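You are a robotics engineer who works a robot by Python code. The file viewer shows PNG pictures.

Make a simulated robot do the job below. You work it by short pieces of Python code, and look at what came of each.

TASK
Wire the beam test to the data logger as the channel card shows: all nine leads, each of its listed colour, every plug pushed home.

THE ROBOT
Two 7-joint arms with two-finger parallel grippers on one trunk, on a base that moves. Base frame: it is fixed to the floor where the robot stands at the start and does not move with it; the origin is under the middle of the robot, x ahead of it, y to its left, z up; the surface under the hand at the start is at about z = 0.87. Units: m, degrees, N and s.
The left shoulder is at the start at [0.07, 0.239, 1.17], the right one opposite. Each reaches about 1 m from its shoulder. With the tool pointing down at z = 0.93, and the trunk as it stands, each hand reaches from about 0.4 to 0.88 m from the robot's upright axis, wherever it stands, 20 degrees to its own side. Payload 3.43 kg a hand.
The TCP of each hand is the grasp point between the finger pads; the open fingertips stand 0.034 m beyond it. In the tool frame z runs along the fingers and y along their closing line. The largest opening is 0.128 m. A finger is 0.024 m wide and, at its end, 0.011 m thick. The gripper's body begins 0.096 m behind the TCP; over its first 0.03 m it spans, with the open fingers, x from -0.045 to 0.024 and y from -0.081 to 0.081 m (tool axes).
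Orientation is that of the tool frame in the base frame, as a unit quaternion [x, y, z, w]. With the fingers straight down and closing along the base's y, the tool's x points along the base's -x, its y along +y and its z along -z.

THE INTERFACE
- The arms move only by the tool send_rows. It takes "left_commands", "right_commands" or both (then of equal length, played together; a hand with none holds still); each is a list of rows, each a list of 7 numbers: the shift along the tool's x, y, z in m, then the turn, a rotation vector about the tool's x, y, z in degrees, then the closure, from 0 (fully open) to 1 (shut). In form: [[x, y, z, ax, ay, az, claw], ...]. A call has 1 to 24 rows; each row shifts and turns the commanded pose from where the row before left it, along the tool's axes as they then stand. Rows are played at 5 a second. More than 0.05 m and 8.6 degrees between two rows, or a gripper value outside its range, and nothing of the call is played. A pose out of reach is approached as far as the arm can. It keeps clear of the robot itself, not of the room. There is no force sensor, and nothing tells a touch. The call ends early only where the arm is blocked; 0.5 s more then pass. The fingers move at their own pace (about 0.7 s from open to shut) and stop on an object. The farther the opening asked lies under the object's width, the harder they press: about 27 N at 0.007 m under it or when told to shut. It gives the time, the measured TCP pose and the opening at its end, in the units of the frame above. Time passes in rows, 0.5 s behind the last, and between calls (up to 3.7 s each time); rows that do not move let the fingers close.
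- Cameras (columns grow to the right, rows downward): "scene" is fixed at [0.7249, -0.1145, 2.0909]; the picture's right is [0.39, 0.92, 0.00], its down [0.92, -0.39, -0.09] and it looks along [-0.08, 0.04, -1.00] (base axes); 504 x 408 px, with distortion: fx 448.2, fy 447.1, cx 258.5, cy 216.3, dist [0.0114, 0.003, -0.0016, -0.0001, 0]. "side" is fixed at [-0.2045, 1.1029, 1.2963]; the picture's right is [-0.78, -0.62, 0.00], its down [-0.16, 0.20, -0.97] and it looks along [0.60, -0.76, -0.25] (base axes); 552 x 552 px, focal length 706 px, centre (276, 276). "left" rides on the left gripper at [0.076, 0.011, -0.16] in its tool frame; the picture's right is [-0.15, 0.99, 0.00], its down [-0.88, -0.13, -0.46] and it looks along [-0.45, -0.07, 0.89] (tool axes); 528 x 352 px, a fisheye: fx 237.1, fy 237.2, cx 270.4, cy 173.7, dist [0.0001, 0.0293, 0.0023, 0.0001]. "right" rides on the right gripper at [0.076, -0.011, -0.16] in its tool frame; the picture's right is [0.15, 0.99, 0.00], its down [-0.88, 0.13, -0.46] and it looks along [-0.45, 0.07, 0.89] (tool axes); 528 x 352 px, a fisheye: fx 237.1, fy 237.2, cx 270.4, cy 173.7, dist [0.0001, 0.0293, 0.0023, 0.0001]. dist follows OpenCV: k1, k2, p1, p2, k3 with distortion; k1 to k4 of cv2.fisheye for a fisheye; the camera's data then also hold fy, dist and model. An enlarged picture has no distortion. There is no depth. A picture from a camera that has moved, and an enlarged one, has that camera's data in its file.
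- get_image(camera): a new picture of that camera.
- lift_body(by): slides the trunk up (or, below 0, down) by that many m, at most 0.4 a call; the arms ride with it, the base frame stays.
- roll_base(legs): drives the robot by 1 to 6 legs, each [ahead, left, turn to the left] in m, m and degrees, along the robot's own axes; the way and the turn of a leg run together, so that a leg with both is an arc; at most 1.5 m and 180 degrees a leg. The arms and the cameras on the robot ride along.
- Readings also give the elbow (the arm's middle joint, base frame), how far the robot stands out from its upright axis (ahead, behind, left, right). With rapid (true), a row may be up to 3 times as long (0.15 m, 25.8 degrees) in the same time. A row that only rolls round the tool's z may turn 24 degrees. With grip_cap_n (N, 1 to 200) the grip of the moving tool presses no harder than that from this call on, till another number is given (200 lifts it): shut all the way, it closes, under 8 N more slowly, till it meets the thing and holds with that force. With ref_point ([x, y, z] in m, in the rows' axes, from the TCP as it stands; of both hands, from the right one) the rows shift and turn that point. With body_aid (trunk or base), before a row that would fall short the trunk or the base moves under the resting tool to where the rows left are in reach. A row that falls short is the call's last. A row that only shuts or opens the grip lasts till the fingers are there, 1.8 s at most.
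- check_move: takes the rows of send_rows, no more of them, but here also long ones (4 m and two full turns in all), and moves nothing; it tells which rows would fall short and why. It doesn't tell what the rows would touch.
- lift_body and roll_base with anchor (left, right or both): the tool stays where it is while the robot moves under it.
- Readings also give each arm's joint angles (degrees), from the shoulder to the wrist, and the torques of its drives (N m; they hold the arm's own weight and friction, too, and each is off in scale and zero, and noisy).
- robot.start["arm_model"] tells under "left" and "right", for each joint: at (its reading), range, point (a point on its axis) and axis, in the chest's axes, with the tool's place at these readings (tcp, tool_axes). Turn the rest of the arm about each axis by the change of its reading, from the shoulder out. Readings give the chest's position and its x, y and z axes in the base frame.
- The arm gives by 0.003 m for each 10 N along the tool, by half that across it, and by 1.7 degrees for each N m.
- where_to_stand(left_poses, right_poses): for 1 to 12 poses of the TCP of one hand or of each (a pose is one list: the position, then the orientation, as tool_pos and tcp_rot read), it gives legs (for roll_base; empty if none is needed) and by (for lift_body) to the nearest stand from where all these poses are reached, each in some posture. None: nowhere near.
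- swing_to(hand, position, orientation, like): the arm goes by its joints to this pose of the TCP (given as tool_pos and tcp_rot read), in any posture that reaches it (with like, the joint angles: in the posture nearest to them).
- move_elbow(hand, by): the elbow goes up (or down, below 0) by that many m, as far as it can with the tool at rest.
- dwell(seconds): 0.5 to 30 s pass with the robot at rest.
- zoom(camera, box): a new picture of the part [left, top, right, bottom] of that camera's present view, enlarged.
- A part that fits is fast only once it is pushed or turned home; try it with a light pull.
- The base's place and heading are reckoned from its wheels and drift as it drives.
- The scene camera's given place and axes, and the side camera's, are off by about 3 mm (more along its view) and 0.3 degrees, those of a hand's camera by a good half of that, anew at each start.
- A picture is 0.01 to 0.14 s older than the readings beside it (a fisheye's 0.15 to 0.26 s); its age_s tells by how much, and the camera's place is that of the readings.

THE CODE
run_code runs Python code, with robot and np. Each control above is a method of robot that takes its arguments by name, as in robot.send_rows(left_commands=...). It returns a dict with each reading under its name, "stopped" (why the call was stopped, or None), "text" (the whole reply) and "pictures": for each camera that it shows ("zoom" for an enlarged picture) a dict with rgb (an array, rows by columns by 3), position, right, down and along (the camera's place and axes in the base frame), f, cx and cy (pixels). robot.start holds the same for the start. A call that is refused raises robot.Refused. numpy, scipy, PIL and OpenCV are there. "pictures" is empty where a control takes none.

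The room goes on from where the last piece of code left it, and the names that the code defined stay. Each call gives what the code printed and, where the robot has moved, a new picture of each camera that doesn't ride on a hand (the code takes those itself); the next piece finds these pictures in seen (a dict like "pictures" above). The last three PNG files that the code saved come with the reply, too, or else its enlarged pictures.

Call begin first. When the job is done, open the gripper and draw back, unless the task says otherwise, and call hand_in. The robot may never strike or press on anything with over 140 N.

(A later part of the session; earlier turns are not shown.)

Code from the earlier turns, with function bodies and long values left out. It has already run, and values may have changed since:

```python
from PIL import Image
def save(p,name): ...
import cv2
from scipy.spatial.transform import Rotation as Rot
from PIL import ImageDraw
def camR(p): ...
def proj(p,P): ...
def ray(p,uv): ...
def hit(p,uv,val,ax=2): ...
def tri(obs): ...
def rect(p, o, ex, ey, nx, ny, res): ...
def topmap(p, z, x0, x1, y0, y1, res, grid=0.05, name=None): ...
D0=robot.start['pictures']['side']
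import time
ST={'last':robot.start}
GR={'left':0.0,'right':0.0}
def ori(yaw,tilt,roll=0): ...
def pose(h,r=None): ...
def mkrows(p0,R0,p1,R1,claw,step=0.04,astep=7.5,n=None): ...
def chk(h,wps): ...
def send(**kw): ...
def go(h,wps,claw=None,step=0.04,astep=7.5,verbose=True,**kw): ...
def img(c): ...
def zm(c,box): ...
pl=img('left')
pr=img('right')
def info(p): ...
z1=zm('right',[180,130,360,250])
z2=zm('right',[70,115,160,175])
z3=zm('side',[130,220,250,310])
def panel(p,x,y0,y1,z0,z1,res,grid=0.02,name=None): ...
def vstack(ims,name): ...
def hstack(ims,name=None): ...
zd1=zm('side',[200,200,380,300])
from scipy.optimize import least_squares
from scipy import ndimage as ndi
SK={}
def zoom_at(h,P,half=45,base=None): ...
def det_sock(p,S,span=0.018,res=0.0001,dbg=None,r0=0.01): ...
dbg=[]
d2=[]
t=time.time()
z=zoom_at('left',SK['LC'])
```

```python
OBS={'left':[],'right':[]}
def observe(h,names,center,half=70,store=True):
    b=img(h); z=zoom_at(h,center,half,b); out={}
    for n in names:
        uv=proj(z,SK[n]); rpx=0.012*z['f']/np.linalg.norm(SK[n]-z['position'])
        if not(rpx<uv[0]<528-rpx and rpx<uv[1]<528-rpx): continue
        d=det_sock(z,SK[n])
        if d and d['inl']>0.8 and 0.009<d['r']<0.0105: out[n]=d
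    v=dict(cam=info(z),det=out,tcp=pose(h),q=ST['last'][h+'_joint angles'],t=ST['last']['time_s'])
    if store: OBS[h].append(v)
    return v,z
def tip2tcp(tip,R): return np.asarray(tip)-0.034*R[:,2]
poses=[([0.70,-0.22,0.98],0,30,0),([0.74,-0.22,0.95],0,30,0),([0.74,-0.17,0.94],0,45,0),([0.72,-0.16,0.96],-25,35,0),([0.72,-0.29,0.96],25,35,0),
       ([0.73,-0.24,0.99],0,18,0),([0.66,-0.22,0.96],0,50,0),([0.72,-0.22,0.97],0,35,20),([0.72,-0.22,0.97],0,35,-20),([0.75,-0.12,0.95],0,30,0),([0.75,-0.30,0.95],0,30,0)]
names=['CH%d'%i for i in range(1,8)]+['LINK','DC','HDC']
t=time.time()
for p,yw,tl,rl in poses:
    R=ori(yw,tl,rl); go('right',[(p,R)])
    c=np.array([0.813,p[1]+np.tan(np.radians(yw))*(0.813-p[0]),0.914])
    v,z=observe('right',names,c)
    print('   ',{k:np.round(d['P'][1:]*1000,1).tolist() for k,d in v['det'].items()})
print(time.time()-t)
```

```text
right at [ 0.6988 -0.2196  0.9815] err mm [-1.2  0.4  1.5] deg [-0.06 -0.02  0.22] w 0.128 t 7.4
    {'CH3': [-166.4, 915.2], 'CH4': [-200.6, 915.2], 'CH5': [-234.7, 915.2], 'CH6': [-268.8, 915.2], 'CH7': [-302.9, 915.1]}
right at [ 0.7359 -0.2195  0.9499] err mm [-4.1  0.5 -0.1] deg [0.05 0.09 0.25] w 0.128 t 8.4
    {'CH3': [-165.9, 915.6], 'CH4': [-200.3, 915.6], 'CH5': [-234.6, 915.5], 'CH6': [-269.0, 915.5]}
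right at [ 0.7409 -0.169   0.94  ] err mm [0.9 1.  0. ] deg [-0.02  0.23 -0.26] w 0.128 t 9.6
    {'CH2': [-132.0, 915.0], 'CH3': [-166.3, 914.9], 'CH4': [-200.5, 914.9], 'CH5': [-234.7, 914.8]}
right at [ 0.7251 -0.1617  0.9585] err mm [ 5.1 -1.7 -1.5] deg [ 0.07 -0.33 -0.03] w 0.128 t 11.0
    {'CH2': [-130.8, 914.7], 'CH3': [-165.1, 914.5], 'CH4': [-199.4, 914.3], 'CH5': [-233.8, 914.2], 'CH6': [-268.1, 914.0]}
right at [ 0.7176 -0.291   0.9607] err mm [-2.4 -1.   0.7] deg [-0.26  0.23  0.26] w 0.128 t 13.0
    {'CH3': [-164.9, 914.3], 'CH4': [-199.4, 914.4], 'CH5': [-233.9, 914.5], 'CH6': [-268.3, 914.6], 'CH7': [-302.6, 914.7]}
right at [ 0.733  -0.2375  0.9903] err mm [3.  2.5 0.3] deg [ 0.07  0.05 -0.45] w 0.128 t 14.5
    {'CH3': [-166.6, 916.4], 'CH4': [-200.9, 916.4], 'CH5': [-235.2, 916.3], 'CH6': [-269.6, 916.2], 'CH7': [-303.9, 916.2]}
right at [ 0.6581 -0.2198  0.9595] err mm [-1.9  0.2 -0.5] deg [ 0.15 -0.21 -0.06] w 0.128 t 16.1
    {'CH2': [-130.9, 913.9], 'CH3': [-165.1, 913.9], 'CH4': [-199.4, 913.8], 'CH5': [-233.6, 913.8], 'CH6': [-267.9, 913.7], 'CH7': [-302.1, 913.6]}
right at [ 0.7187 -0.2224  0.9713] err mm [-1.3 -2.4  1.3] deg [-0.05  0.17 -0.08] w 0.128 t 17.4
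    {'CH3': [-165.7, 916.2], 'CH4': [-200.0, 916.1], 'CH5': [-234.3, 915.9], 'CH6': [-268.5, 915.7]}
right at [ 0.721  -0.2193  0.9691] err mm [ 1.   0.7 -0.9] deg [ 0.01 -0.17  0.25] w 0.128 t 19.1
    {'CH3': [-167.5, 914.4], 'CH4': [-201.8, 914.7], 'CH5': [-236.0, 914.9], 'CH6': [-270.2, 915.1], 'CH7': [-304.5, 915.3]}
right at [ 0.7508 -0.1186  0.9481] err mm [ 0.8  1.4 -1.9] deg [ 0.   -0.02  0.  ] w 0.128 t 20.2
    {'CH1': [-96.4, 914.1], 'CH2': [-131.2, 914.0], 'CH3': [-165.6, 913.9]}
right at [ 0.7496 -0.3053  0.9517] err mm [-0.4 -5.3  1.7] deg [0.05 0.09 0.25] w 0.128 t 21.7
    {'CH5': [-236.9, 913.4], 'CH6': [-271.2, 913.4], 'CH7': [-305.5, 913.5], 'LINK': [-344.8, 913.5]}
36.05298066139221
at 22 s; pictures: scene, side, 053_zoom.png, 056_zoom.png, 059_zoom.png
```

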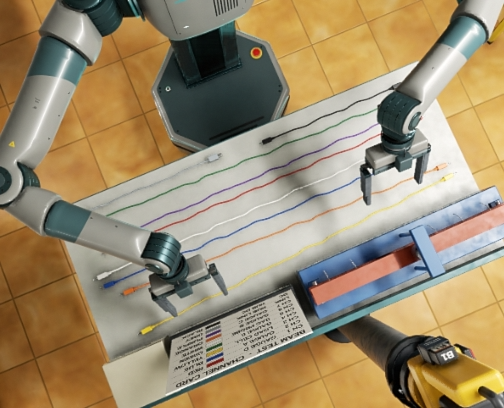

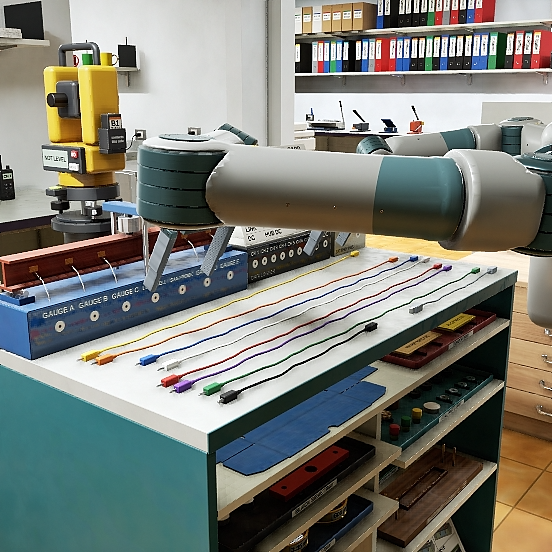

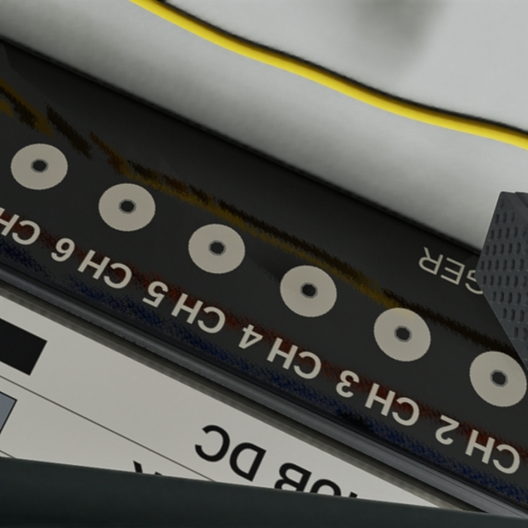

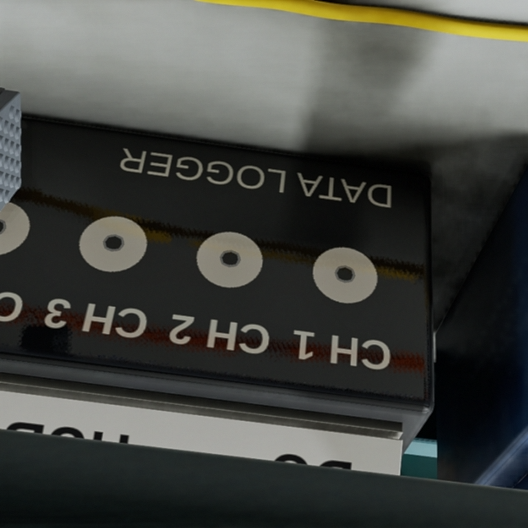

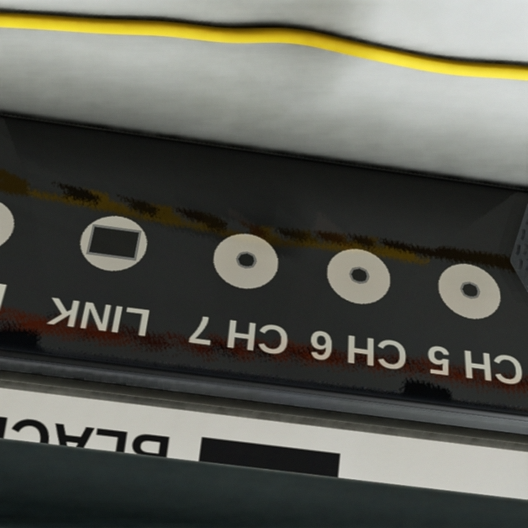

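```python
def dwell(s=0.5):
    r=robot.dwell(seconds=s); ST['last']=r; return r
def rd(h):
    r=ST['last']; print(r['time_s'],r[h+'_tool_pos'],r[h+'_tcp_rot'],r['chest position'],r['robot x, y, heading'])
rd('right')
for i in range(3): dwell(0.5); rd('right')
for i in range(2): send(right_commands=[[0]*7]); rd('right')
print('move +y 0.04')
send(right_commands=[[0,0.04,0,0,0,0,0]]); rd('right')
for i in range(3): dwell(0.5); rd('right')
send(right_commands=[[0,-0.04,0,0,0,0,0]]); rd('right')
for i in range(3): dwell(0.5); rd('right')
for k in range(4):
    send(right_commands=[[0,0.001,0,0,0,0,0],[0]*7]); rd('right')
```

```text
21.7 [0.7496, -0.3053, 0.9517] [-0.002, 0.966, 0.001, 0.258] [0.0043, 0.0004, 1.1659] [0.0001, 0.001, -0.1]
22.2 [0.7496, -0.3052, 0.9518] [-0.001, 0.966, 0.0, 0.258] [0.0044, 0.0003, 1.1659] [0.0001, 0.001, -0.1]
22.7 [0.7497, -0.305, 0.9518] [-0.001, 0.966, 0.0, 0.258] [0.0044, 0.0004, 1.1659] [0.0001, 0.001, -0.1]
23.2 [0.7497, -0.305, 0.9518] [-0.001, 0.966, 0.0, 0.258] [0.0045, 0.0004, 1.1659] [0.0001, 0.001, -0.1]
23.4 [0.7497, -0.305, 0.9518] [-0.001, 0.966, 0.0, 0.258] [0.0045, 0.0004, 1.1659] [0.0001, 0.001, -0.1]
23.7 [0.7497, -0.305, 0.9518] [-0.001, 0.966, 0.0, 0.258] [0.0045, 0.0004, 1.1659] [0.0001, 0.001, -0.1]
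move +y 0.04
24.5 [0.749, -0.2642, 0.9507] [0.0, 0.966, -0.002, 0.258] [0.0047, 0.0009, 1.1659] [0.0001, 0.0011, -0.1]
25.0 [0.749, -0.2645, 0.9507] [-0.001, 0.966, 0.0, 0.258] [0.0046, 0.0007, 1.1659] [0.0001, 0.001, -0.1]
25.5 [0.7489, -0.2647, 0.9507] [-0.001, 0.966, 0.0, 0.258] [0.0045, 0.0006, 1.1659] [0.0001, 0.001, -0.1]
26.0 [0.7488, -0.2649, 0.9501] [-0.001, 0.966, 0.0, 0.258] [0.0045, 0.0006, 1.1659] [0.0001, 0.001, -0.1]
26.7 [0.7476, -0.301, 0.9521] [-0.002, 0.966, 0.001, 0.259] [0.0043, 0.0001, 1.1659] [0.0001, 0.0009, -0.1]
27.2 [0.7475, -0.301, 0.9519] [-0.002, 0.966, -0.001, 0.257] [0.0044, 0.0003, 1.1659] [0.0001, 0.001, -0.1]
27.7 [0.7476, -0.3008, 0.952] [-0.002, 0.966, -0.001, 0.257] [0.0045, 0.0004, 1.1659] [0.0001, 0.001, -0.1]
28.2 [0.7476, -0.3007, 0.9519] [-0.002, 0.966, -0.001, 0.257] [0.0045, 0.0004, 1.1659] [0.0001, 0.001, -0.1]
28.7 [0.7495, -0.3002, 0.9516] [-0.002, 0.966, -0.001, 0.257] [0.0045, 0.0004, 1.1659] [0.0001, 0.001, -0.1]
29.1 [0.7495, -0.3002, 0.9516] [-0.002, 0.966, -0.001, 0.257] [0.0045, 0.0004, 1.1659] [0.0001, 0.001, -0.1]
29.6 [0.7473, -0.2981, 0.9518] [-0.001, 0.966, -0.001, 0.257] [0.0045, 0.0005, 1.1659] [0.0001, 0.001, -0.1]
30.1 [0.7503, -0.2972, 0.9513] [-0.002, 0.966, -0.001, 0.257] [0.0045, 0.0005, 1.1659] [0.0001, 0.001, -0.1]
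at 30 s; pictures: scene, side
```

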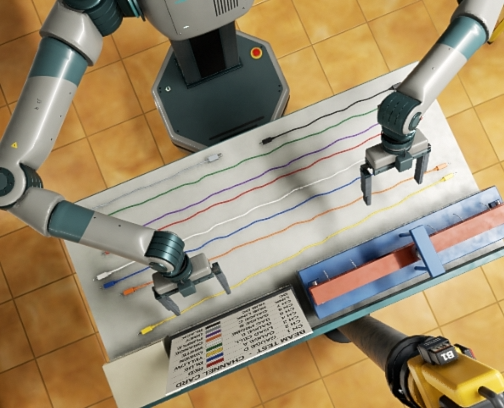

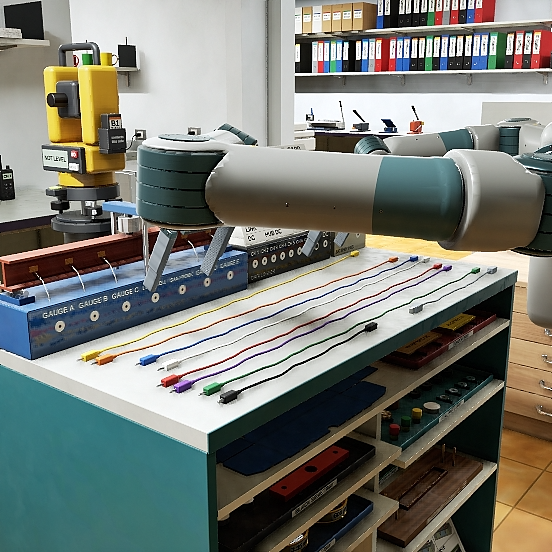

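```python
def cam_from_socks(v,Rfix=None):
    # translation only, orientation as reported
    c=dict(v['cam'])
    def f(t):
        c2=dict(c); c2['position']=np.asarray(c['position'])+t
        return np.concatenate([proj(c2,SK[n])-d['uv'] for n,d in v['det'].items()])
    s=least_squares(f,np.zeros(3),x_scale=1e-3); return s.x,np.abs(s.fun).max()
R=pose('right')[1]
def step_b(h,d,extra=1):
    R=pose(h)[1]; dd=R.T@np.array(d,float)
    return send(**{h+'_commands':[[float(dd[0]),float(dd[1]),float(dd[2]),0,0,0,GR[h]]]+[[0,0,0,0,0,0,GR[h]]]*extra})
ref=None
for d in [[0,0,0],[0,.001,0],[0,.001,0],[0,.001,0],[0,-.001,0],[0,-.001,0],[0,0,.001],[0,0,.001],[0,0,-.001],[0,0,-.001],[.002,0,0],[.002,0,0],[-.002,0,0],[-.002,0,0]]:
    step_b('right',d); dwell(0.5)
    v,z=observe('right',['CH5','CH6','CH7','LINK'],np.array([0.813,-0.29,0.914]),store=False)
    t,e=cam_from_socks(v); cp=v['cam']['position']
    if ref is None: ref=(cp+t,cp,pose('right')[0],camR(v['cam']))
    print(np.array(d)*1000,'vis cam',np.round((cp+t-ref[0])*1000,2),'rep cam',np.round((cp-ref[1])*1000,2),'rep tcp',np.round((pose('right')[0]-ref[2])*1000,1),'rot',np.round(np.degrees(Rot.from_matrix(camR(v['cam']).T@ref[3]).as_rotvec()),2),round(e,2),np.round(v['det']['CH7']['uv']-[v['cam']['cx'],v['cam']['cy']],1),round(v['cam']['f']))
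```

```text
[0 0 0] vis cam [0. 0. 0.] rep cam [0. 0. 0.] rep tcp [0. 0. 0.] rot [ 0. -0.  0.] 1.34 [-36.1  -6.6] 841
[0. 1. 0.] vis cam [-0.55  1.47  0.54] rep cam [-0.9  2.   0.7] rep tcp [-0.9  1.5  1.9] rot [ 0.06 -0.09 -0.02] 1.34 [-41.1  -9.2] 841
[0. 1. 0.] vis cam [-0.07  1.83  0.78] rep cam [0.3 0.9 0.3] rep tcp [0.  1.4 1.3] rot [ 0.05  0.01 -0.  ] 1.35 [-42.4  -9.4] 841
[0. 1. 0.] vis cam [-0.42  4.    0.61] rep cam [0.1 3.6 0.7] rep tcp [-2.3  4.5  1.4] rot [ 0.04  0.01 -0.07] 1.32 [-49.   -9.2] 841
[ 0. -1.  0.] vis cam [-0.89  3.5   0.08] rep cam [-0.5  4.1  0.2] rep tcp [-1.1  2.8  0.9] rot [-0.01 -0.09 -0.05] 1.31 [-47.2  -8. ] 841
[ 0. -1.  0.] vis cam [-0.03  2.25 -0.17] rep cam [-1.1  1.8  0.5] rep tcp [-0.4  1.4  0.6] rot [ 0.01 -0.07 -0.03] 1.33 [-43.3  -8.1] 841
[0. 0. 1.] vis cam [-0.02  2.27 -0.14] rep cam [-1.1  1.8  0.5] rep tcp [-0.4  1.4  0.7] rot [ 0.01 -0.08 -0.03] 1.33 [-43.3  -8.2] 841
[0. 0. 1.] vis cam [-0.27  1.76  1.7 ] rep cam [0.4 1.4 1.7] rep tcp [-0.3  1.7  2.2] rot [ 0.09 -0.06 -0.03] 1.33 [-41.7 -12.6] 840
[ 0.  0. -1.] vis cam [0.23 2.12 0.53] rep cam [-0.2  0.2  0.3] rep tcp [ 0.5  1.2 -0.2] rot [ 0.04  0.01 -0.04] 1.33 [-42.8  -9.3] 841
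[ 0.  0. -1.] vis cam [ 1.21  1.93 -0.59] rep cam [1.7 2.  0.1] rep tcp [ 1.3  1.8 -0.2] rot [ 0.09  0.   -0.01] 1.36 [-43.   -8.1] 841
[2. 0. 0.] vis cam [2.14 2.4  0.36] rep cam [2.7 1.9 1.1] rep tcp [2.1 1.3 0.7] rot [ 0.   -0.03 -0.09] 1.32 [-42.2 -12.9] 840
[2. 0. 0.] vis cam [ 3.26  2.36 -0.14] rep cam [ 3.5  1.  -0.6] rep tcp [3.3 2.3 0.4] rot [ 0.01 -0.12 -0.04] 1.33 [-42.4 -15. ] 840
[-2.  0.  0.] vis cam [ 1.41  2.45 -0.53] rep cam [ 1.3  1.2 -0.4] rep tcp [1.1 2.5 0.4] rot [ 0.06 -0.1  -0.06] 1.32 [-43.6 -10.3] 841
[-2.  0.  0.] vis cam [-1.12  1.68 -0.33] rep cam [-1.   2.  -0.5] rep tcp [-1.8  1.7  1. ] rot [ 0.05 -0.01 -0.02] 1.34 [-42.4  -4.6] 842
at 45 s; pictures: scene, side, 126_zoom.png, 130_zoom.png, 134_zoom.png
```

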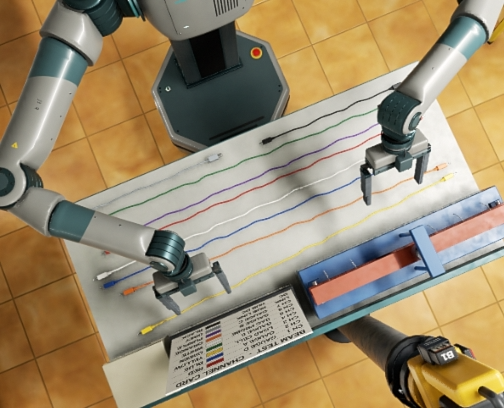

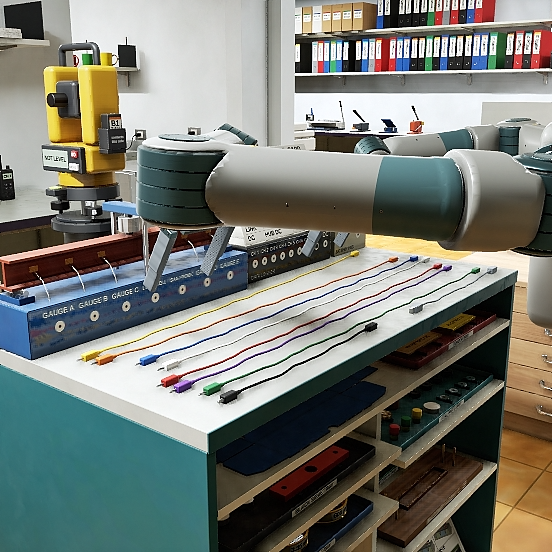

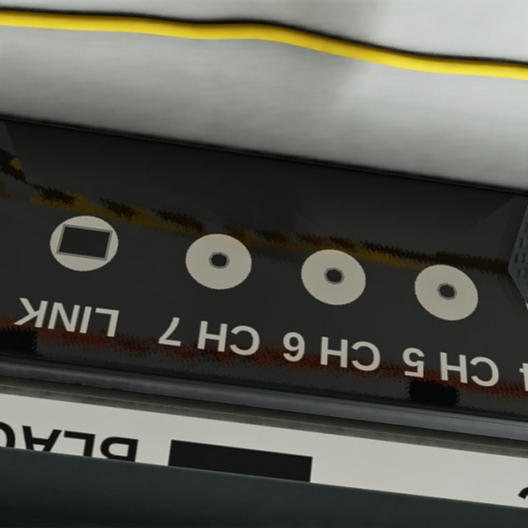

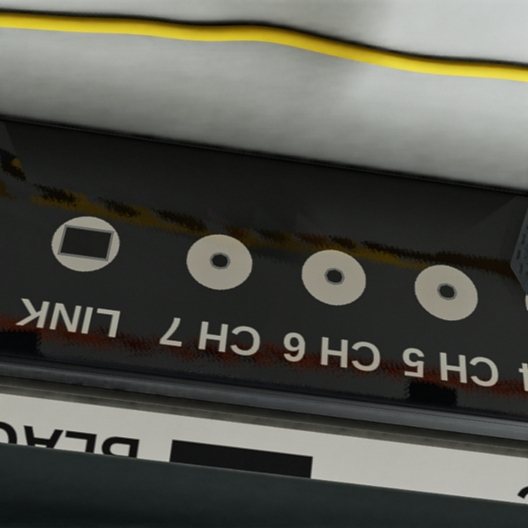

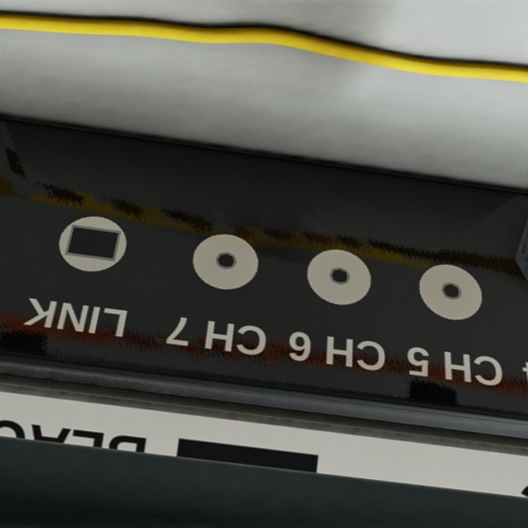

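```python
OBS={'left':[],'right':[]}
rng=np.random.default_rng(1)
def calib_run(h,poses,names,X):
    for p,yw,tl,rl in poses:
        R=ori(yw,tl,rl); go(h,[(p,R)],step=0.03,astep=6,verbose=False); dwell(0.7)
        e=(pose(h)[0]-p)*1000
        c=np.array([X,p[1]+np.tan(np.radians(yw))*(X-p[0]),0.914])
        v,z=observe(h,names,c,half=80 if h=='right' else 95)
        print(np.round(e,1),list(v['det'].keys()))
posesR=[([0.75,-0.36,0.95],0,25,0),([0.75,-0.50,0.95],0,25,0),([0.73,-0.44,0.95],-20,35,0),([0.73,-0.38,0.95],-15,45,0),([0.70,-0.22,0.98],0,30,0),([0.75,-0.22,0.945],0,25,0),([0.74,-0.17,0.94],0,45,0),([0.72,-0.16,0.96],-30,35,0),([0.72,-0.29,0.96],30,35,0),
       ([0.73,-0.24,0.99],0,15,0),([0.68,-0.22,0.95],0,55,0),([0.72,-0.22,0.97],0,35,25),([0.72,-0.22,0.97],0,35,-25),([0.75,-0.12,0.95],0,25,0),([0.75,-0.30,0.95],0,25,0),
       ([0.72,-0.14,0.97],-30,20,0),([0.72,-0.27,0.97],30,20,0),([0.72,-0.25,0.95],25,50,0),([0.72,-0.16,0.95],-25,50,0),([0.74,-0.2,0.96],0,10,0)]
namesR=['CH%d'%i for i in range(1,8)]+['LINK','DC','HDC']
calib_run('right',posesR,namesR,0.813)
go('right',[([0.66,-0.3,1.02],ori(0,25))])
```

```text
[0.5 0.7 1.8] ['CH7', 'LINK', 'DC']
[ 0.7 -3.6 -1.6] ['HDC']
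[-0.6  0.8  0.4] ['HDC']
[ 1.1  2.2 -1.3] ['LINK', 'DC']
[-1.1  0.8 -1.6] ['CH2', 'CH3', 'CH4', 'CH5', 'CH6', 'CH7']
[-1.3  0.9 -1. ] ['CH3', 'CH4', 'CH5', 'CH6']
[ 0.6 -2.1  0.7] ['CH1', 'CH2', 'CH3', 'CH4', 'CH5']
[ 1.6 -0.1  1.1] ['CH2', 'CH3', 'CH4', 'CH5', 'CH6', 'CH7', 'LINK']
[-1.9  0.2  0.1] ['CH1', 'CH2', 'CH3', 'CH4', 'CH5', 'CH6', 'CH7']
[2.  0.6 0.2] ['CH3', 'CH4', 'CH5', 'CH6', 'CH7']
[-1.  -1.  -1.1] ['CH2', 'CH3', 'CH4', 'CH5', 'CH6', 'CH7']
[ 1.7  1.9 -0.2] ['CH2', 'CH3', 'CH4', 'CH5', 'CH6']
[-1.7 -0.1  0.5] ['CH2', 'CH3', 'CH4', 'CH5', 'CH6', 'CH7']
[ 0.6 -3.4  0.2] ['CH1', 'CH2', 'CH3', 'CH4']
[-0.8 -0.5  2.4] ['CH5', 'CH6', 'CH7', 'LINK']
[-1.4 -0.1 -4. ] ['CH2', 'CH3', 'CH4', 'CH5', 'CH6', 'CH7']
[3.7 2.1 0.3] ['CH1', 'CH2', 'CH3', 'CH4', 'CH5', 'CH6']
[-1.5  1.5  0.8] ['CH1', 'CH2', 'CH3', 'CH4', 'CH5', 'CH6']
[ 0.3  0.6 -1. ] ['CH2', 'CH3', 'CH4', 'CH5', 'CH6', 'CH7']
[-1.1 -0.9 -1. ] ['CH2', 'CH3', 'CH4', 'CH5', 'CH6']
right at [ 0.6614 -0.2986  1.0206] err mm [1.4 1.4 0.6] deg [-0.25  0.04  0.06] w 0.128 t 97.2
at 97 s; pictures: scene, side, 207_zoom.png, 211_zoom.png, 215_zoom.png
```

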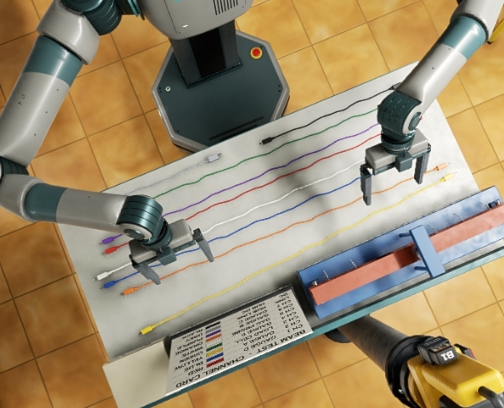

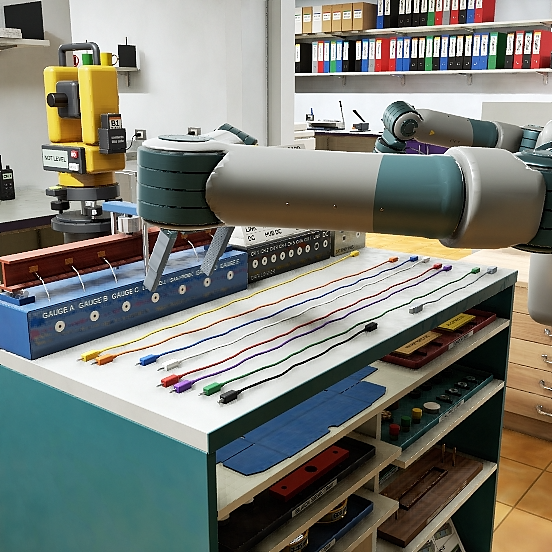

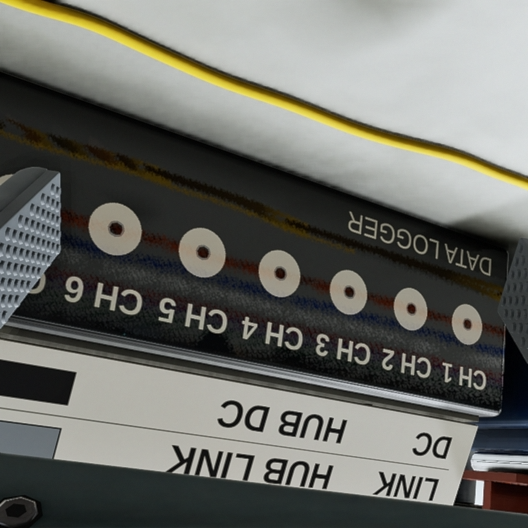

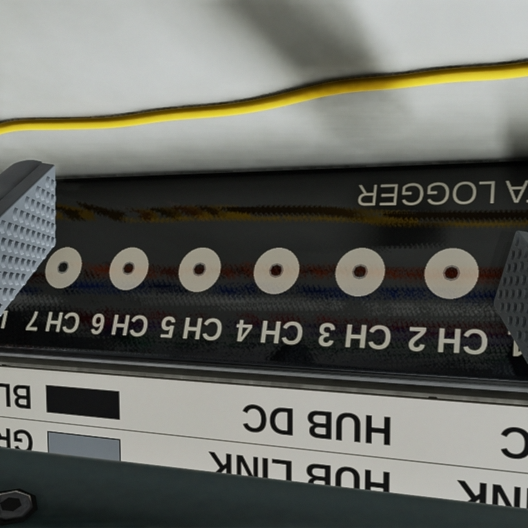

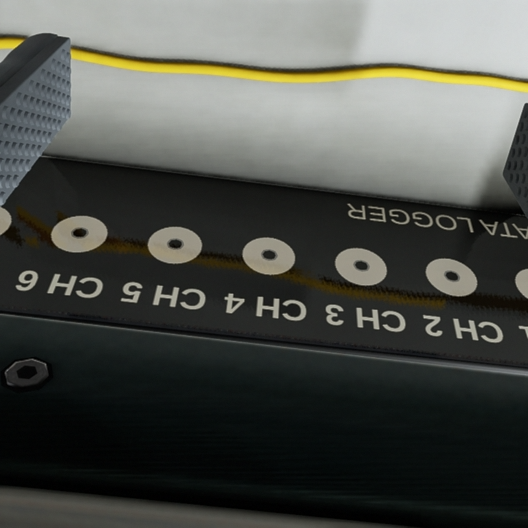

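```python
posesL=[([0.72,0.41,0.95],0,25,0),([0.72,0.34,0.95],0,25,0),([0.72,0.265,0.95],0,25,0),([0.72,0.195,0.95],0,25,0),([0.72,0.12,0.95],0,25,0),([0.72,0.05,0.95],0,25,0),
  ([0.68,0.16,0.98],0,30,0),([0.71,0.195,0.94],0,45,0),([0.69,0.25,0.96],-30,35,0),([0.69,0.21,0.96],30,35,0),([0.70,0.265,0.99],0,15,0),([0.65,0.23,0.95],0,55,0),
  ([0.69,0.265,0.97],0,35,25),([0.69,0.265,0.97],0,35,-25),([0.69,0.32,0.97],-30,20,0),([0.69,0.28,0.97],30,20,0),([0.69,0.22,0.95],25,50,0),([0.69,0.31,0.95],-25,50,0),([0.71,0.265,0.96],0,10,0),([0.68,0.38,0.97],0,30,0)]
namesL=['A','B','C','LC','SP','D','E']
calib_run('left',posesL,namesL,0.787)
go('left',[([0.64,0.3,1.02],ori(0,25))])
```

```text
[-5.   1.   3.9] ['A', 'B']
[ 0.1 -0.9 -1.4] ['B', 'C']
[2.9 0.5 1.5] ['C', 'LC']
[ 1.  -0.3 -0.7] ['LC', 'SP']
[-2.3 -1.5 -0.5] ['SP', 'D']
[-0.7 -1.  -3.6] ['D', 'E']
[1.3 2.8 2.4] ['LC', 'SP', 'D']
[ 1.2 -2.5  1.1] ['LC', 'SP']
[0.3 2.1 2.5] ['LC', 'SP', 'D', 'E']
[-0.9  1.  -3.5] ['B', 'C', 'LC']
[ 0.  -0.3  0.1] ['C', 'LC']
[ 0.9 -2.4 -0.5] ['C', 'LC', 'SP']
[-0.1  0.   0.2] ['B', 'C', 'LC']
[-0.2  1.   1.7] ['C', 'LC', 'SP']
[-1.  -1.8 -0.7] ['C', 'LC', 'SP']
[-0.6  1.   0.6] ['A', 'B', 'C']
[0.5 1.2 0.1] ['C', 'LC']
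[-0.6 -2.4 -1.6] ['C', 'LC', 'SP']
[0.4 0.9 1.7] ['C', 'LC']
[ 1.4 -2.4 -0.7] ['A', 'B', 'C']
left at [0.6373 0.3022 1.0201] err mm [-2.7  2.2  0.1] deg [ 0.09 -0.29  0.14] w 0.1279 t 148.0
at 148 s; pictures: scene, side, 289_zoom.png, 293_zoom.png, 297_zoom.png
```

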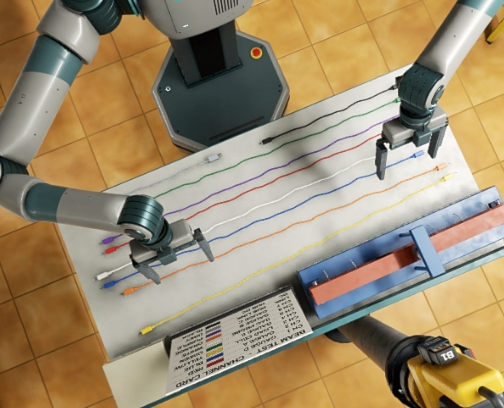

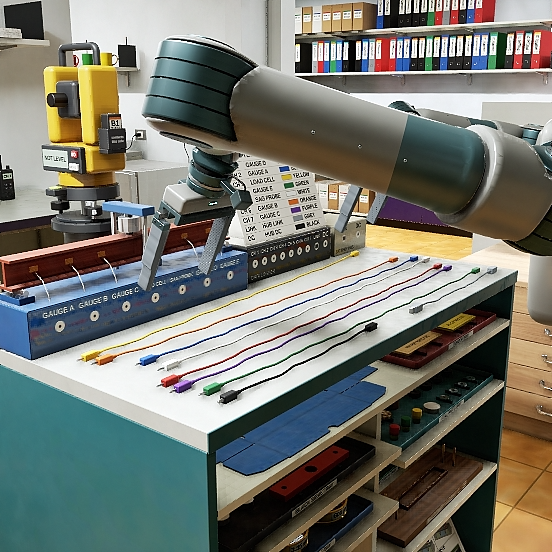

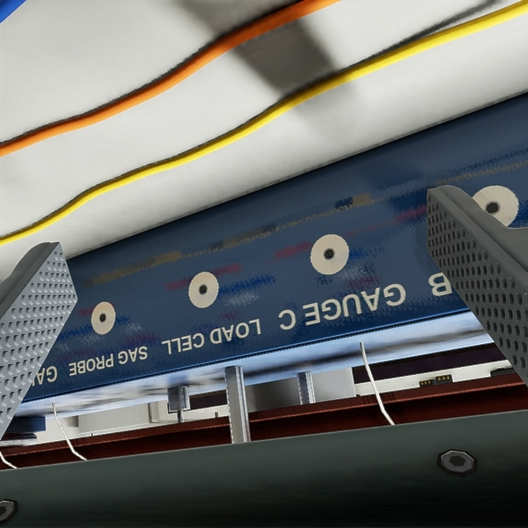

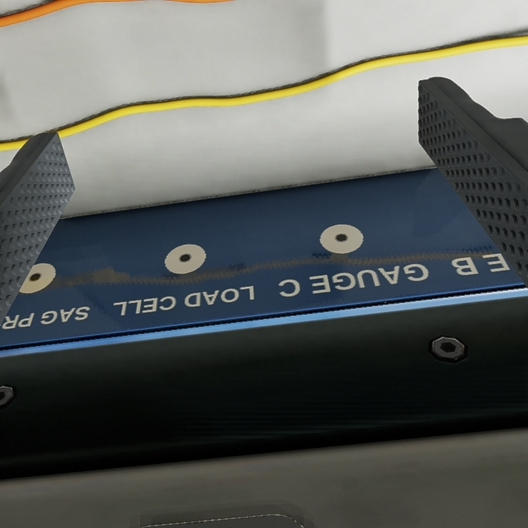

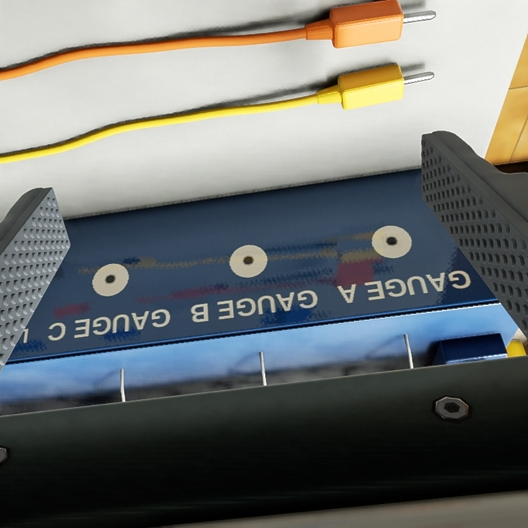

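```python
def orth(M):
    U,_,V=np.linalg.svd(M); return U@V
NOM={}
for h in OBS:
    ts=[];Rs=[]
    for v in OBS[h]:
        p,R=v['tcp']; ts.append(R.T@(v['cam']['position']-p)); Rs.append(R.T@camR(v['cam']).T)
    NOM[h]=(np.mean(ts,0),orth(np.mean(Rs,0)))
    print(h,NOM[h][0],np.std(ts,0)*1000,np.degrees(np.std([Rot.from_matrix(NOM[h][1].T@r).as_rotvec() for r in Rs],0)))
    print(NOM[h][1].T)
def fused(h,cam,tcp):
    tn,Rn=NOM[h]; Rc=orth(camR(cam).T)@Rn.T
    w=Rot.from_matrix(Rc.T@tcp[1]).as_rotvec(); R=Rc@Rot.from_rotvec(0.25*w).as_matrix()
    p=0.5*(tcp[0]+np.asarray(cam['position'])-R@tn)
    return p,R
def ba(h,names,sp=0.0004,sr=np.radians(0.04)):
    V=[v for v in OBS[h] if v['det']]; F=[fused(h,v['cam'],v['tcp']) for v in V]; nv=len(V); ns=len(names)
    def unpack(x): return x[:6],x[6:6+3*ns].reshape(ns,3),x[6+3*ns:].reshape(nv,6)
    def f(x):
        m,S,dv=unpack(x); tm=NOM[h][0]+m[:3]*1e-3; Rm=NOM[h][1]@Rot.from_rotvec(m[3:]*1e-3).as_matrix()
        res=[m[:3]/2.0,m[3:]/3.5]
        for v,(p,R),d in zip(V,F,dv):
            p2=p+d[:3]*1e-3; R2=Rot.from_rotvec(d[3:]*1e-3).as_matrix()@R
            Rc=R2@Rm; c=dict(v['cam']); c['position']=p2+R2@tm; c['right'],c['down'],c['along']=Rc.T
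            res+= [d[:3]*1e-3/sp,d[3:]*1e-3/sr]
            for n,dt in v['det'].items(): res.append((proj(c,SK[n]+S[names.index(n)]*1e-3)-dt['uv'])/0.1)
        return np.concatenate(res)
    s=least_squares(f,np.zeros(6+3*ns+6*nv)); m,S,dv=unpack(s.x)
    C=np.linalg.inv(s.jac.T@s.jac); sd=np.sqrt(np.diag(C))
    print(h,'chi2/dof',2*s.cost/(len(s.fun)-len(s.x)),'mount',m,'sd',sd[:6]); print('view dev',dv.std(0))
    for i,n in enumerate(names): print(n,SK[n]+S[i]*1e-3,np.round(sd[6+3*i:9+3*i],2))
    return m,{n:SK[n]+S[i]*1e-3 for i,n in enumerate(names)},dv
mR,SR,dvR=ba('right',namesR); mL,SL,dvL=ba('left',namesL)
```

```text
left [ 0.0761  0.0112 -0.1598] [0.9114 0.9552 0.7111] [0.0756 0.0812 0.0499]
[[-0.1462  0.9892 -0.0004]
 [-0.8807 -0.1304 -0.4554]
 [-0.4505 -0.0662  0.8903]]
right [ 0.0763 -0.0106 -0.16  ] [1.2104 0.7283 0.7519] [0.0645 0.1142 0.0677]
[[ 0.1462  0.9892 -0.0002]
 [-0.8807  0.1301 -0.4554]
 [-0.4505  0.0668  0.8903]]
right chi2/dof 0.4278458091713538 mount [-2.5351  0.8344  3.3053 -0.3495 -2.9967 -3.3396] sd [0.3741 0.5459 0.4507 0.6947 1.0432 1.1408]
view dev [0.3087 0.3681 0.3804 0.3545 0.1085 0.2649]
CH1 [ 0.8141 -0.0983  0.9149] [0.31 0.39 0.4 ]
CH2 [ 0.8142 -0.1324  0.9149] [0.29 0.38 0.39]
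CH3 [ 0.8143 -0.1663  0.915 ] [0.28 0.38 0.38]
CH4 [ 0.8144 -0.2003  0.9151] [0.28 0.38 0.38]
CH5 [ 0.8144 -0.2342  0.9152] [0.28 0.38 0.38]
CH6 [ 0.8145 -0.2682  0.9152] [0.28 0.38 0.38]
CH7 [ 0.8145 -0.3021  0.9153] [0.29 0.39 0.39]
LINK [ 0.8145 -0.341   0.9155] [0.32 0.4  0.4 ]
DC [ 0.8145 -0.3798  0.9156] [0.41 0.44 0.44]
HDC [ 0.8135 -0.5382  0.9162] [1.15 0.64 0.86]
left chi2/dof 0.7813431650270587 mount [ 0.6043 -1.3728 -0.172  -1.179  -0.3653  0.3581] sd [0.392  0.6366 0.4404 0.9041 1.3023 1.0371]
view dev [0.2671 0.4757 0.342  0.2086 0.1121 0.2336]
A [0.7838 0.4456 0.9154] [0.45 0.48 0.5 ]
B [0.7848 0.3737 0.9152] [0.34 0.44 0.45]
C [0.7856 0.3019 0.9152] [0.29 0.42 0.42]
LC [0.7864 0.23   0.9152] [0.29 0.42 0.41]
SP [0.7871 0.1582 0.9153] [0.32 0.44 0.42]
D [0.788  0.0863 0.9152] [0.4  0.46 0.47]
E [0.7888 0.0146 0.9152] [0.49 0.54 0.54]
at 148 s; pictures: none, as the robot has not moved
```

```python
MOUNT={h:(NOM[h][0]+m[:3]*1e-3,NOM[h][1]@Rot.from_rotvec(m[3:]*1e-3).as_matrix()) for h,m in (('left',mL),('right',mR))}
SK.update(SR); SK.update(SL); SK['HLINK']=np.array([0.8140,-0.469,0.9158]); SK['HDC']=np.array([0.8140,-0.5384,0.9158])
def withpose(z,h,p,R):
    c=dict(z); tm,Rm=MOUNT[h]; c['position']=p+R@tm; c['right'],c['down'],c['along']=(R@Rm).T; c['tool']=(p,R); c['h']=h; return c
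def cal(h,z):
    p,R=fused(h,z,pose(h)); return withpose(z,h,p,R)
def intool(z,h=None): return withpose(z,h or z['h'],np.zeros(3),np.eye(3))
FISH={'left':info(pl),'right':info(pr)}
def zoom_tool(h,Pt,half=45):
    u,v=proj(intool(FISH[h],h),Pt)
    l=min(max(u-half,0),528-2*half); t=min(max(v-half,0),352-2*half)
    return cal(h,zm(h,[l,t,l+2*half,t+2*half]))
def zoom_w(h,P,half=45):
    p,R=pose(h); return zoom_tool(h,R.T@(np.asarray(P)-p),half)
def show(z,lines=(),pts=(),name=None,scale=2,flip=True):
    I=Image.fromarray(z['rgb']).resize((z['rgb'].shape[1]*scale,z['rgb'].shape[0]*scale),Image.BICUBIC); d=ImageDraw.Draw(I)
    for L,col in lines:
        uv=(proj(z,np.array(L))+0.5)*scale-0.5; d.line([tuple(q) for q in uv],fill=col)
    for P,col in pts:
        u,v=(proj(z,P)+0.5)*scale-0.5; d.line([u-6,v,u+6,v],fill=col); d.line([u,v-6,u,v+6],fill=col)
    if flip: I=I.rotate(180)
    if name: I.save(name)
    return I
def grip(h,c,n=3,**kw):
    GR[h]=c; r=send(**{h+'_commands':[[0,0,0,0,0,0,c]]*n},**kw); return r[h+'_gripper_width']
def pads(w,zt=0.034):
    return [([[0.012,s*w/2,-0.01],[0.012,s*w/2,zt],[-0.012,s*w/2,zt],[-0.012,s*w/2,-0.01]],(255,0,0)) for s in(-1,1)]
ims=[]
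for h in ['left','right']:
    w=grip(h,1-0.024/0.128,5); dwell(0.5); w=ST['last'][h+'_gripper_width']; print(h,w)
    z=zoom_tool(h,[0,0,0.025],45); show(intool(z),pads(w),name=h+'.png')
```

```text
left 0.0238
right 0.0239
at 153 s; pictures: scene, side, left.png, right.png
```

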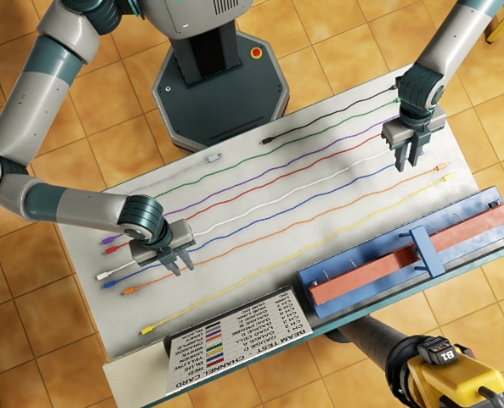

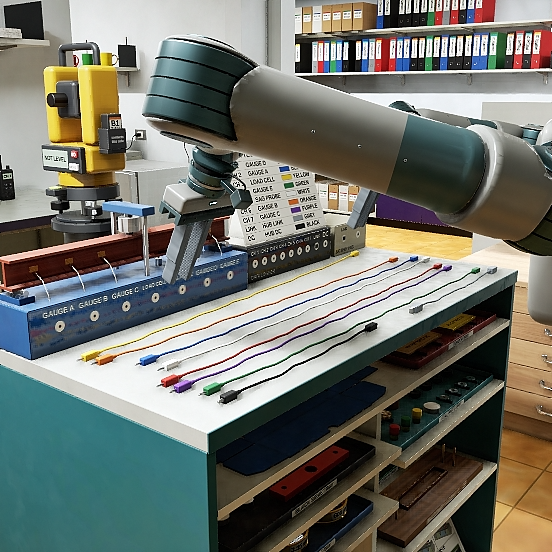

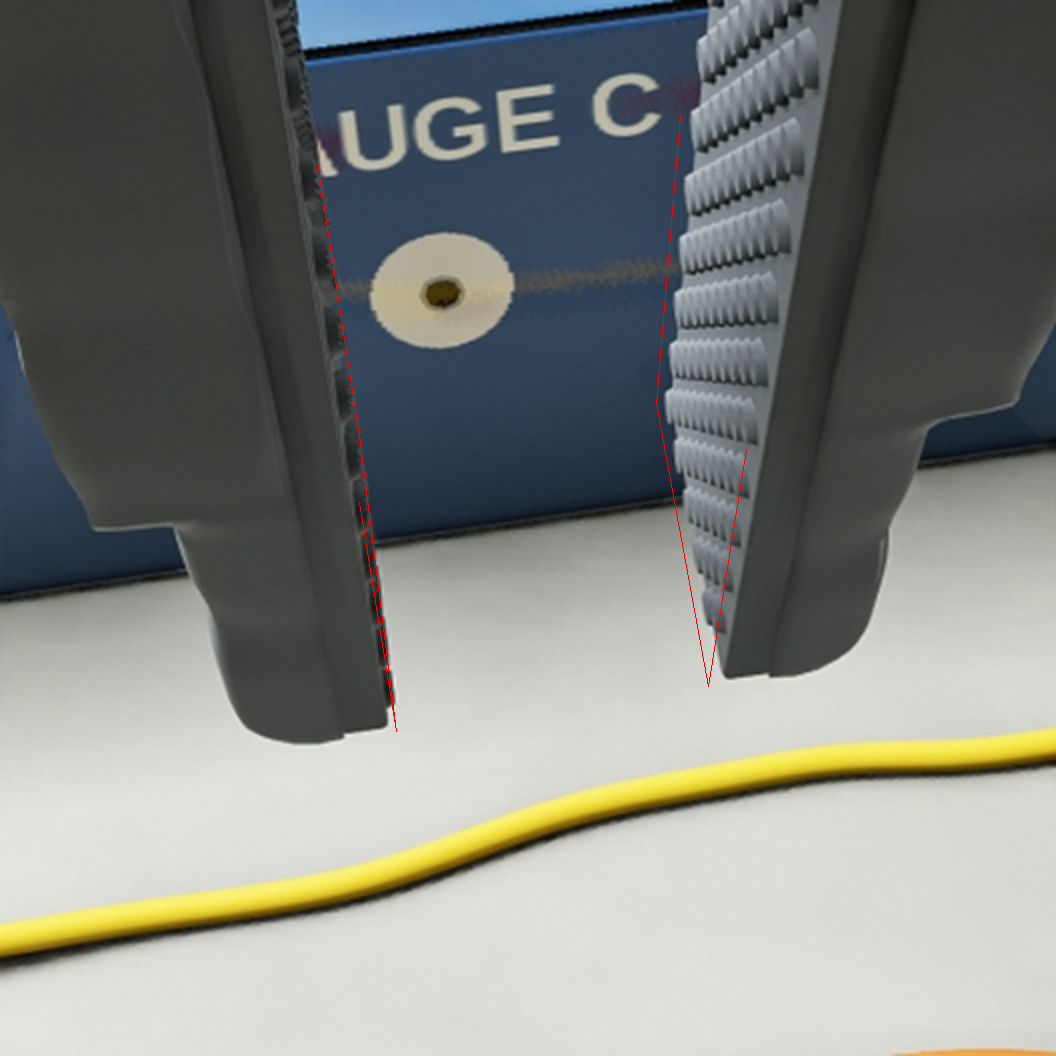

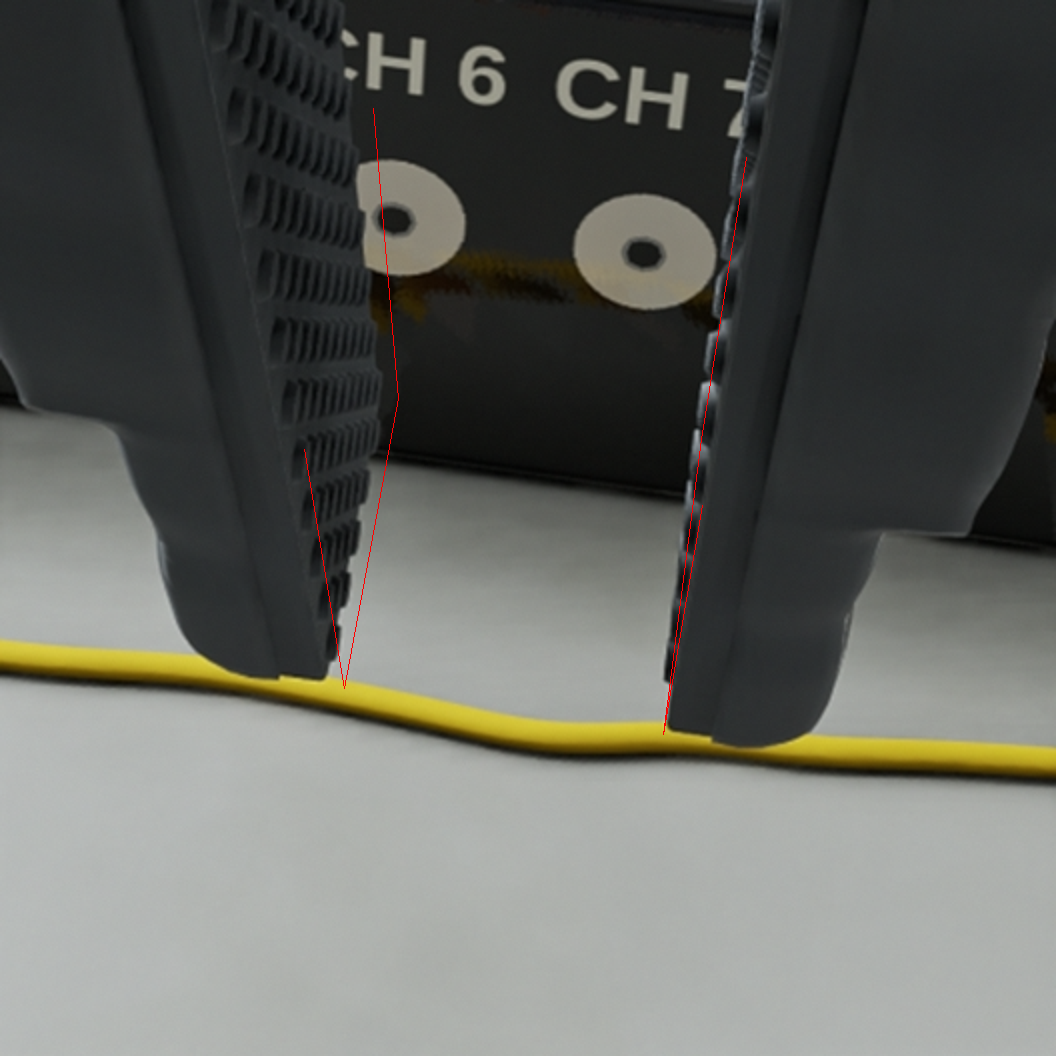

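```python
TILT=25
def gotip(h,tip,R,**kw): return go(h,[(tip2tcp(tip,R),R)],**kw)
GR['left']=0.4
gotip('left',[0.70,0.42,0.93],ori(0,TILT)); dwell(0.7)
vA=zoom_w('left',[0.724,0.445,0.88],40)
gotip('left',[0.71,0.42,0.94],ori(90,TILT)); 
gotip('left',[0.722,0.43,0.915],ori(90,TILT)); dwell(0.7)
vB=zoom_w('left',[0.724,0.445,0.88],40)
GR['right']=0.2
gotip('right',[0.76,-0.465,0.92],ori(0,TILT)); dwell(0.7)
vC=zoom_w('right',[0.79,-0.465,0.89],45)
show(vA,name='a.png'); show(vB,name='b.png'); show(vC,name='c.png')
```

```text
left at [0.6862 0.42   0.9614] err mm [0.6 0.  0.6] deg [0.22 0.04 0.05] w 0.0766 t 154.5
left at [0.7112 0.4048 0.9683] err mm [ 1.2 -0.8 -2.5] deg [-0.66  0.16  0.04] w 0.0766 t 158.1
left at [0.7219 0.4145 0.9458] err mm [-0.1 -1.1 -0. ] deg [ 0.32 -0.19  0.12] w 0.0766 t 158.8
right at [ 0.7504 -0.466   0.9531] err mm [ 4.8 -1.   2.3] deg [-0.02 -0.07  0.11] w 0.1017 t 161.7
at 162 s; pictures: scene, side, a.png, b.png, c.png
```

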